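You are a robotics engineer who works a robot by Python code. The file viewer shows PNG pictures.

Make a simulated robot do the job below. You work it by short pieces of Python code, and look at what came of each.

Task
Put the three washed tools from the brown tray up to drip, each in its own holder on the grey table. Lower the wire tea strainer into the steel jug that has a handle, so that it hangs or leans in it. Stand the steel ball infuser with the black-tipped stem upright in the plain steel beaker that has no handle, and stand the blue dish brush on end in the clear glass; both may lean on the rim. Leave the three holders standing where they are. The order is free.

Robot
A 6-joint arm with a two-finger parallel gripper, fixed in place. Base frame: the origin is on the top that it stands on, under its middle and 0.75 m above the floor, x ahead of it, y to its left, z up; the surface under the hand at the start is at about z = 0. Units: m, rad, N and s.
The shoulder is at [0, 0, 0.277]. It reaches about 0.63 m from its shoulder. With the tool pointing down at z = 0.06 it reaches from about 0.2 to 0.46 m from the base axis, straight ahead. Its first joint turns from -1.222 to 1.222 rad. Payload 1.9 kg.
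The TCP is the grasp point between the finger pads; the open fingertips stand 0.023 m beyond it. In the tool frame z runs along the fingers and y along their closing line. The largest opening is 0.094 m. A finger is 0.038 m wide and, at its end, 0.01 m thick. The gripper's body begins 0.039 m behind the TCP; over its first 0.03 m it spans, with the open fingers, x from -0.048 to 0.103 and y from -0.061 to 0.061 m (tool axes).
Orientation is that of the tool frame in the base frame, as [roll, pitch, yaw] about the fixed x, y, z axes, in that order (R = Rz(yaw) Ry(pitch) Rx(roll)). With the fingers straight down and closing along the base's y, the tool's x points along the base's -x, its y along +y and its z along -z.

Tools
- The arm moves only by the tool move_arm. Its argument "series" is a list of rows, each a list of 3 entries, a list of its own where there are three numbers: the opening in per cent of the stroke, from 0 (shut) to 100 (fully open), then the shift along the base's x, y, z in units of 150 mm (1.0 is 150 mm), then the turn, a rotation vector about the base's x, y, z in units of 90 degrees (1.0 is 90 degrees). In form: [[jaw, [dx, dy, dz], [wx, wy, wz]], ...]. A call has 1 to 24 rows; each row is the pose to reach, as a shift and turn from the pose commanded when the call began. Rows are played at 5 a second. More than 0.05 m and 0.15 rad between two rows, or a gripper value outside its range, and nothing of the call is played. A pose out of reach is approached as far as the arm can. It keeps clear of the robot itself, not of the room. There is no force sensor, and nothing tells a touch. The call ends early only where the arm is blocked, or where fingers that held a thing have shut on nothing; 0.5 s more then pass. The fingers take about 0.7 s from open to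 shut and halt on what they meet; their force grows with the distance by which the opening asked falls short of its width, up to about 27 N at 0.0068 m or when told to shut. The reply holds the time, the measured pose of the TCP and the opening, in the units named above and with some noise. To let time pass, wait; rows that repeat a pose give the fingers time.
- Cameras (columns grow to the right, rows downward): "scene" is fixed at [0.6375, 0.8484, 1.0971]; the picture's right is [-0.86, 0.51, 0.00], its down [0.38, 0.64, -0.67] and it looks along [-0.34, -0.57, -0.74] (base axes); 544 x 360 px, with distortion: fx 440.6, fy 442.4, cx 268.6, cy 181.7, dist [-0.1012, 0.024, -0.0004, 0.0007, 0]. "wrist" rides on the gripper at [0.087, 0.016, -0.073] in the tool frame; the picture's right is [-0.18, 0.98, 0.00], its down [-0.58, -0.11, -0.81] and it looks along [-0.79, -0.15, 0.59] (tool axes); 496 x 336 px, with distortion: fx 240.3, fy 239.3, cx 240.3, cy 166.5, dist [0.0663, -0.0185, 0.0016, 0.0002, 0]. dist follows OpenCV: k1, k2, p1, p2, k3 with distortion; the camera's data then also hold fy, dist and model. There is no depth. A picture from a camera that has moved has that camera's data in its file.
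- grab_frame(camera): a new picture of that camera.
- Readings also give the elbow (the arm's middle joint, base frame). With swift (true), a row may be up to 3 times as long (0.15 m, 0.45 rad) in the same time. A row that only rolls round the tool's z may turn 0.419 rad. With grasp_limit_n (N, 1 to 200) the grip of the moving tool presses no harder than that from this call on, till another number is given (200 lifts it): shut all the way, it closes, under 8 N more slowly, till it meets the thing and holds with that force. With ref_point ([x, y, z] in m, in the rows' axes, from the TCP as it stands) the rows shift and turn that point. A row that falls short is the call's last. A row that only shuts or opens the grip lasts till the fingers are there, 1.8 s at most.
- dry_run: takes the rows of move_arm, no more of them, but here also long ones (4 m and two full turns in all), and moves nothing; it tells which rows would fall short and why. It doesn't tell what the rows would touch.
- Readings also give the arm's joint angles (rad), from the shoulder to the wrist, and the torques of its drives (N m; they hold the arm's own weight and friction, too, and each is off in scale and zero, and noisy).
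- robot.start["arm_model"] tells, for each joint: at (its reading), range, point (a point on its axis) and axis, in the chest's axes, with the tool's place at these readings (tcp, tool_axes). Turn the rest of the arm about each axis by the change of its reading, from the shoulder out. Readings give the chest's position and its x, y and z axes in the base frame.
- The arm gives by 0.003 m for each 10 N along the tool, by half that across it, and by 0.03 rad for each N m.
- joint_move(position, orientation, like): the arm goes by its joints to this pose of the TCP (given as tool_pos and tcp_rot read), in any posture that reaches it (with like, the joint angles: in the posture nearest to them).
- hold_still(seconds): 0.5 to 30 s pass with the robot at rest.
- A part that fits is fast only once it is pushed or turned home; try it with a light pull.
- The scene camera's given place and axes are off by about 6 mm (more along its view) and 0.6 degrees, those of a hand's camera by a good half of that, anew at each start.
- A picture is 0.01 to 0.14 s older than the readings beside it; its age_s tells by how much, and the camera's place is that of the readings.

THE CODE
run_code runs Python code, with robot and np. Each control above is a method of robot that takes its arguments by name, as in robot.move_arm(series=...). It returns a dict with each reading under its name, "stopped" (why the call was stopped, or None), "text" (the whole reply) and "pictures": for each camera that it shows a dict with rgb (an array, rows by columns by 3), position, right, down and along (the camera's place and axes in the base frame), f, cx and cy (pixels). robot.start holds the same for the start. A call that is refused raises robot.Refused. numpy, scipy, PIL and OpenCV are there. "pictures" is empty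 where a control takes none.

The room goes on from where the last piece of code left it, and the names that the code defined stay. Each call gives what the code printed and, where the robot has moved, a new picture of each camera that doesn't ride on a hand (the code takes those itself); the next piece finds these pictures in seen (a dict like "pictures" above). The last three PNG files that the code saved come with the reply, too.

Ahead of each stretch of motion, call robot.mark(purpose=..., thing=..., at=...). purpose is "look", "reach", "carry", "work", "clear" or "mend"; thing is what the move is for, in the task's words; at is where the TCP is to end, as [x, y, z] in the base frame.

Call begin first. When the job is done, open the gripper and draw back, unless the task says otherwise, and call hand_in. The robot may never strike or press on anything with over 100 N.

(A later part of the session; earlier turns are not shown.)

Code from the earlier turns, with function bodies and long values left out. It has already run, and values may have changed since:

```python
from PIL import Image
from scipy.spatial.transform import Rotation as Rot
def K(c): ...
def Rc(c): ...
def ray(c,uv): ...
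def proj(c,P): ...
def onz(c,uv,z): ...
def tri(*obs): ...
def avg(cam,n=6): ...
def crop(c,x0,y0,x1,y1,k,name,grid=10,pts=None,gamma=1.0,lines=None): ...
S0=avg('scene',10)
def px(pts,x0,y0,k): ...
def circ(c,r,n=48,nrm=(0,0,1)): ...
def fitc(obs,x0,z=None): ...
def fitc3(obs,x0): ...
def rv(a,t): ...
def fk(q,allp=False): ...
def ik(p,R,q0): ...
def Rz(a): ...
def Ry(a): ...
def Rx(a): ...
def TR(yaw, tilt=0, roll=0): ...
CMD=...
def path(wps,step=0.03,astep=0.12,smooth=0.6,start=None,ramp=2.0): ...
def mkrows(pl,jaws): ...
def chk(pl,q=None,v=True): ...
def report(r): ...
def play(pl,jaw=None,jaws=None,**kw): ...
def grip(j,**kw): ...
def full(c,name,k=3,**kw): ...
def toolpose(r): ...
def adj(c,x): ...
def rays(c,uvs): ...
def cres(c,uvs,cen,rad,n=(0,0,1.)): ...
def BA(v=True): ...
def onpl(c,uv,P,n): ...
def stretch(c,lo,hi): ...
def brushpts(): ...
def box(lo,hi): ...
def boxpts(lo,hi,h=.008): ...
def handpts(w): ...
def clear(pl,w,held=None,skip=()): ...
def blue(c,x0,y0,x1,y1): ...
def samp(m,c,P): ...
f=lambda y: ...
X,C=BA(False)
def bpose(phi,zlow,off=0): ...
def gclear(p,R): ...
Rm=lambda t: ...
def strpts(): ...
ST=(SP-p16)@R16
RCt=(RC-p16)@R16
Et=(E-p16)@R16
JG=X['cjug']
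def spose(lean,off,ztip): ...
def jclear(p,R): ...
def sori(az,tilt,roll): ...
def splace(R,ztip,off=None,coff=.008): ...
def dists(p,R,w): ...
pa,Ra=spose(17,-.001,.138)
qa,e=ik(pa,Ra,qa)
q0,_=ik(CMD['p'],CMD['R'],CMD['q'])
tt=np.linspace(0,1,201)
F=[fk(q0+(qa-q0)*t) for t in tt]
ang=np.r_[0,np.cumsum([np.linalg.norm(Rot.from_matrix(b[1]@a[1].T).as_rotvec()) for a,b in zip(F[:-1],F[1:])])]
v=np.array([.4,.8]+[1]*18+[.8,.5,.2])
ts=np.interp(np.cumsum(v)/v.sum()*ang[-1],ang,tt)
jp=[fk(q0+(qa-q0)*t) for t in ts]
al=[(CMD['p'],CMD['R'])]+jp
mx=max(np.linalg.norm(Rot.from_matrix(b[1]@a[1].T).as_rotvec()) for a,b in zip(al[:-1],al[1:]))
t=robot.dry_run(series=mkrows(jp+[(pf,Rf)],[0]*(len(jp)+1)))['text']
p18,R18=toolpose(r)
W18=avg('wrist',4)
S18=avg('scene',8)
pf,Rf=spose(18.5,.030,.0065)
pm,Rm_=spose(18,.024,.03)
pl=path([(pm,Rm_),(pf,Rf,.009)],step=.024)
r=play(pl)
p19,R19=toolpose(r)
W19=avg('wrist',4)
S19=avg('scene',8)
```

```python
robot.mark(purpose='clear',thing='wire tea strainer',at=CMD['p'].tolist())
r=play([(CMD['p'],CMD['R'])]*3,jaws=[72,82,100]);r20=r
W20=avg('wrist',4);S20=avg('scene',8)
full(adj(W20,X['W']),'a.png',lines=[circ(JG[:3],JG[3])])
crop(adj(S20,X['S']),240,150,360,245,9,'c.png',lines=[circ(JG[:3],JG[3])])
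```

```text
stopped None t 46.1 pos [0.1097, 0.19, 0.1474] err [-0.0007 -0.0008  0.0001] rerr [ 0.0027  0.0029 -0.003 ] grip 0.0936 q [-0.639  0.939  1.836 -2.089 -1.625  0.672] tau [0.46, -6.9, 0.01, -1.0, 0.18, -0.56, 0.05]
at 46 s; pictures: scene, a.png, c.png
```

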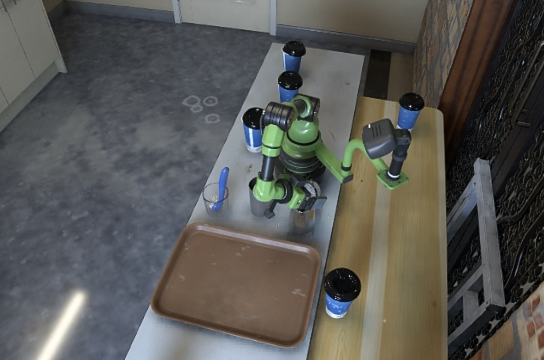

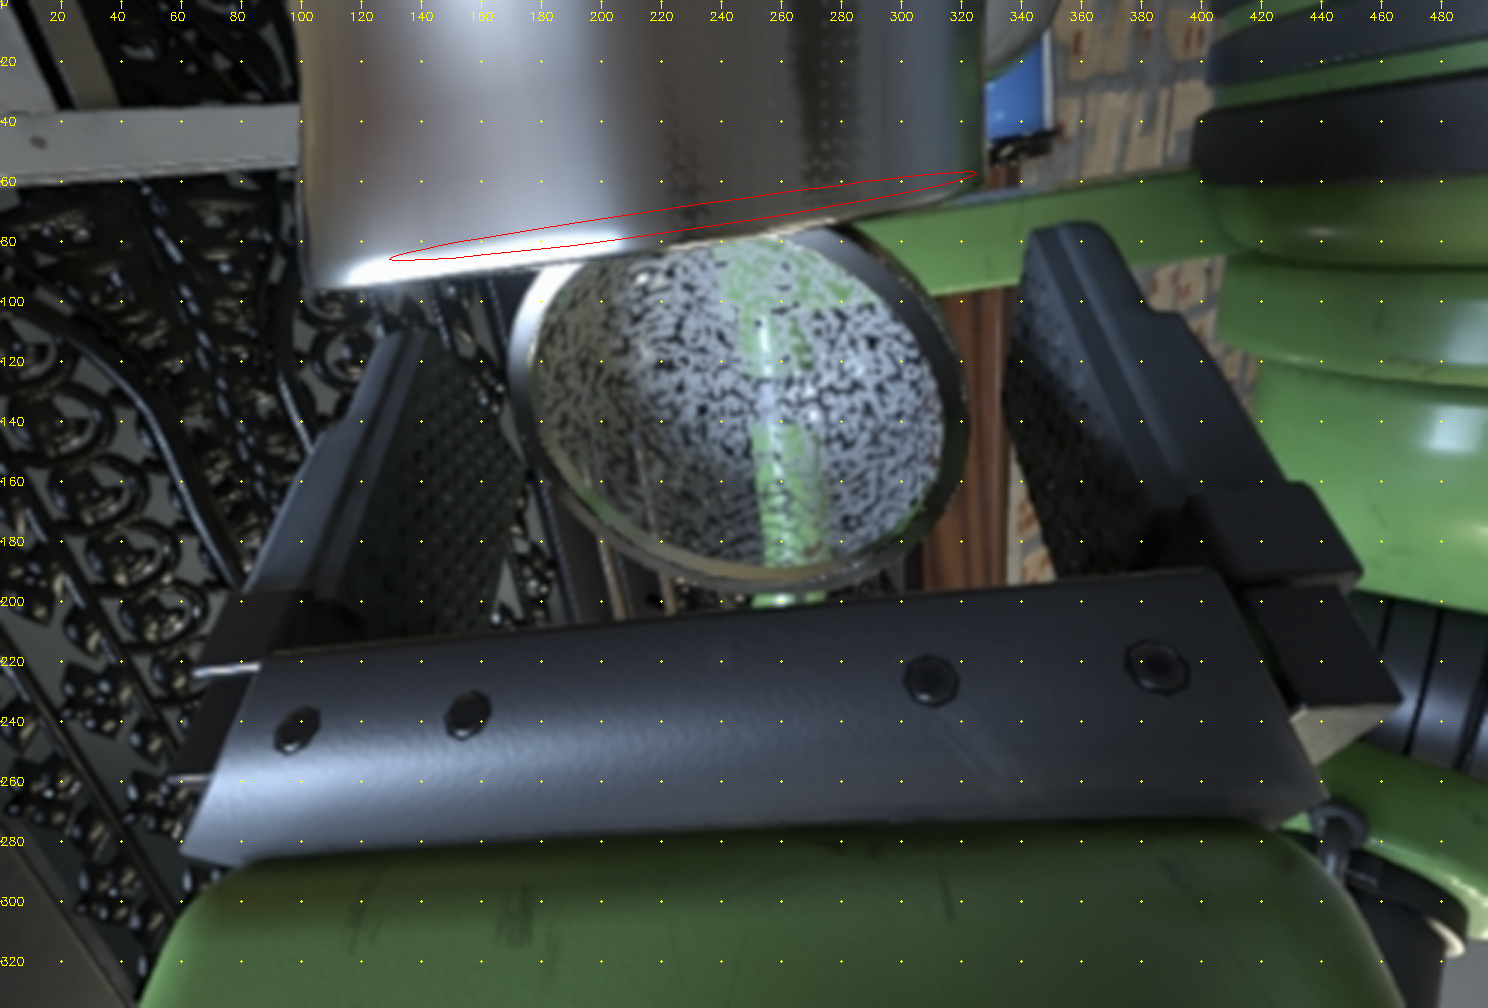

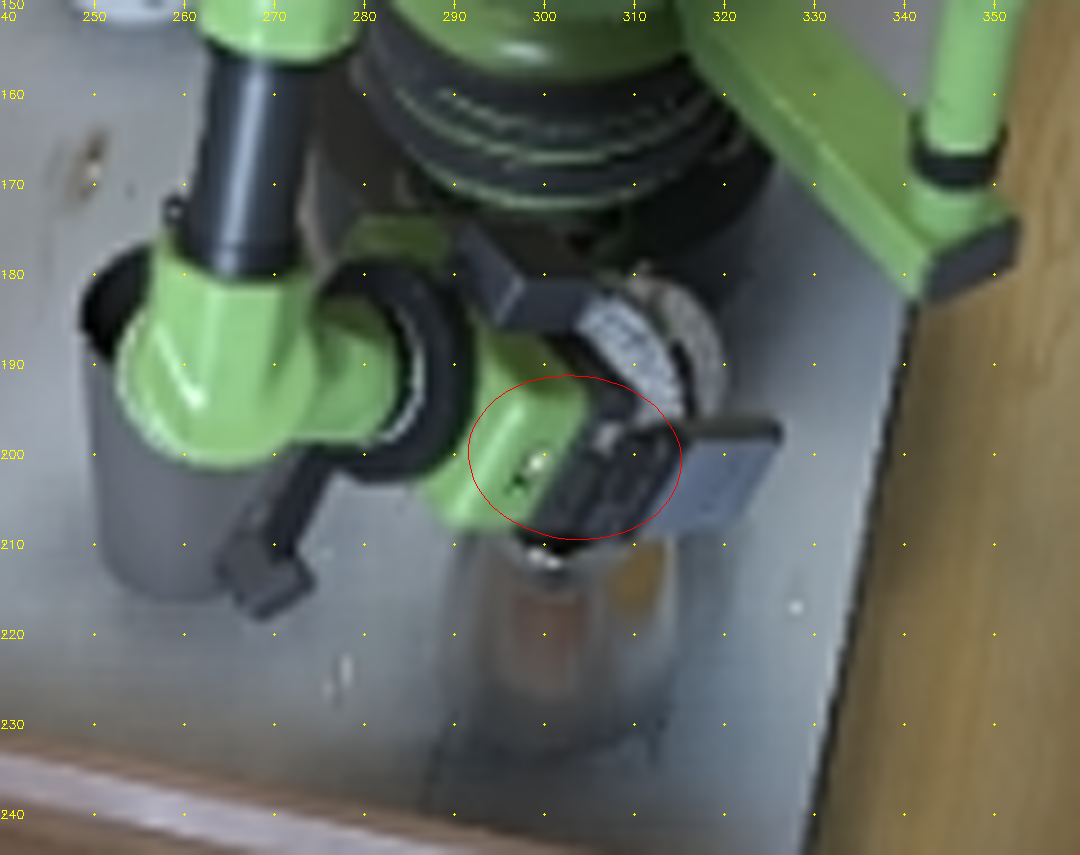

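```python
pe=np.array([.21,.205,.27])
pl=path([(CMD['p']-CMD['R'][:,2]*.06,CMD['R'],.022),(pe,CMD['R'])],step=.035)
chk(pl,v=False);clear(pl,.094)
t=robot.dry_run(series=mkrows(pl,[100]*len(pl)))['text'];print(t)
assert t.startswith('every row')
robot.mark(purpose='clear',thing='wire tea strainer',at=pe.tolist())
r=play(pl)
W21=avg('wrist',4);S21=avg('scene',8)
full(W21,'a.png',k=2)
crop(adj(S21,X['S']),190,140,340,245,9,'c.png',grid=0,pts=np.vstack([circ(X[k][:3],X[k][3],12) for k in('cjug','cglass','cbeaker')]))
d=np.abs(S21['rgb'].astype(float)-S0['rgb']).max(2);Image.fromarray(np.clip(d*3,0,255).astype(np.uint8)).resize((1088,720)).save('b.png')
```

```text
{'beaker': (0.0423, 1), 'stem': (0.0451, 2), 'jug': (0.0164, 0), 'jugb': (0.0691, 0), 'spout': (0.0349, 1), 'jugh': (0.0206, 0), 'brush': (0.0606, 2)}
every row is in reach
stopped None t 48.4 pos [0.2091, 0.2066, 0.2707] err [-0.0009  0.0016  0.0007] rerr [ 0.0014 -0.0002 -0.0004] grip 0.0936 q [-0.524  0.897  1.124 -1.374 -2.812  1.751] tau [0.77, -8.57, -0.05, -1.83, 0.33, 0.29, 0.02]
at 48 s; pictures: scene, a.png, c.png, b.png
```

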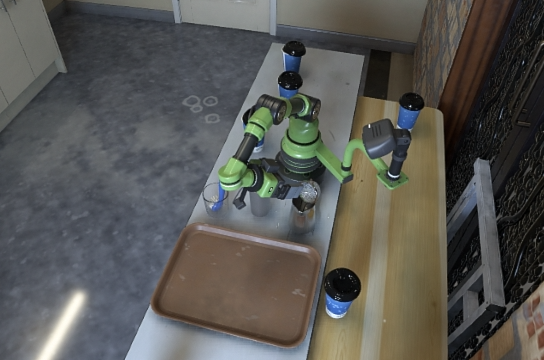

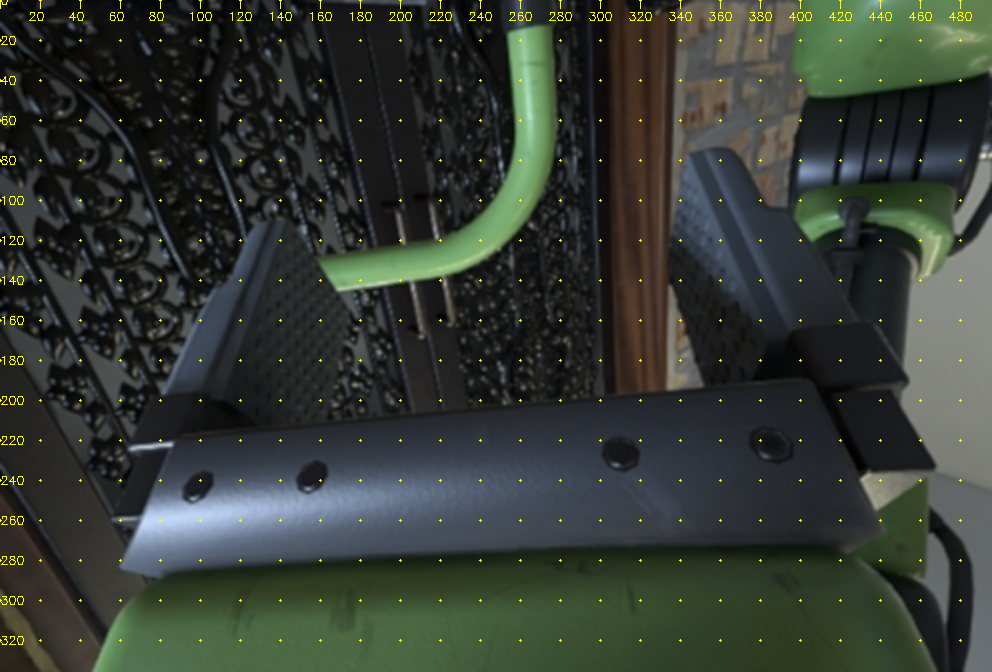

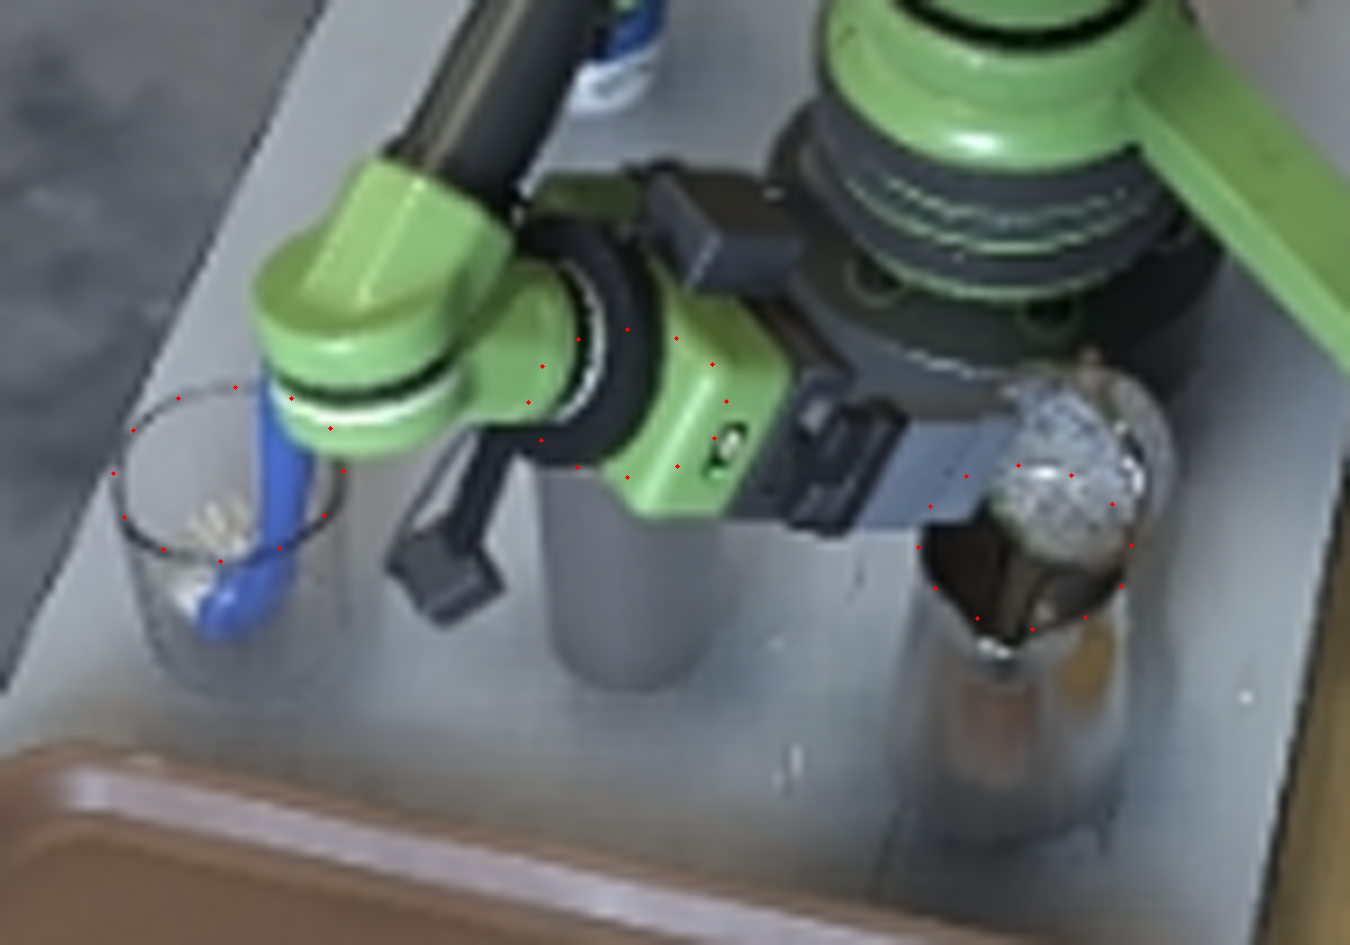

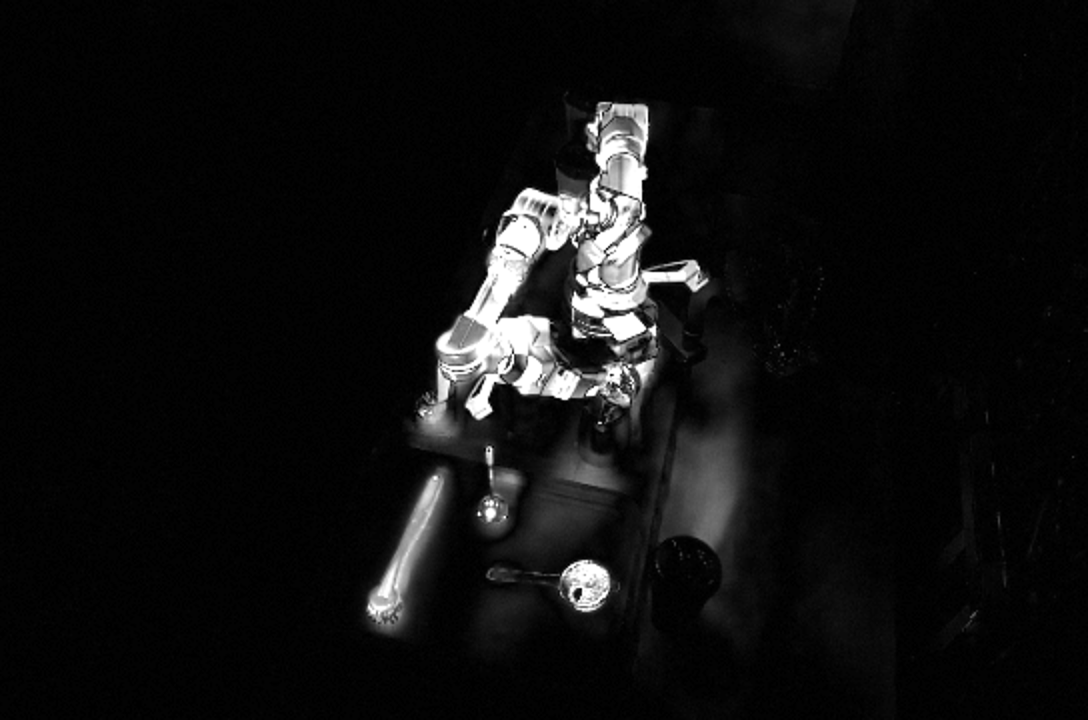

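Request:
hand_in()

```text
Handed in.
```

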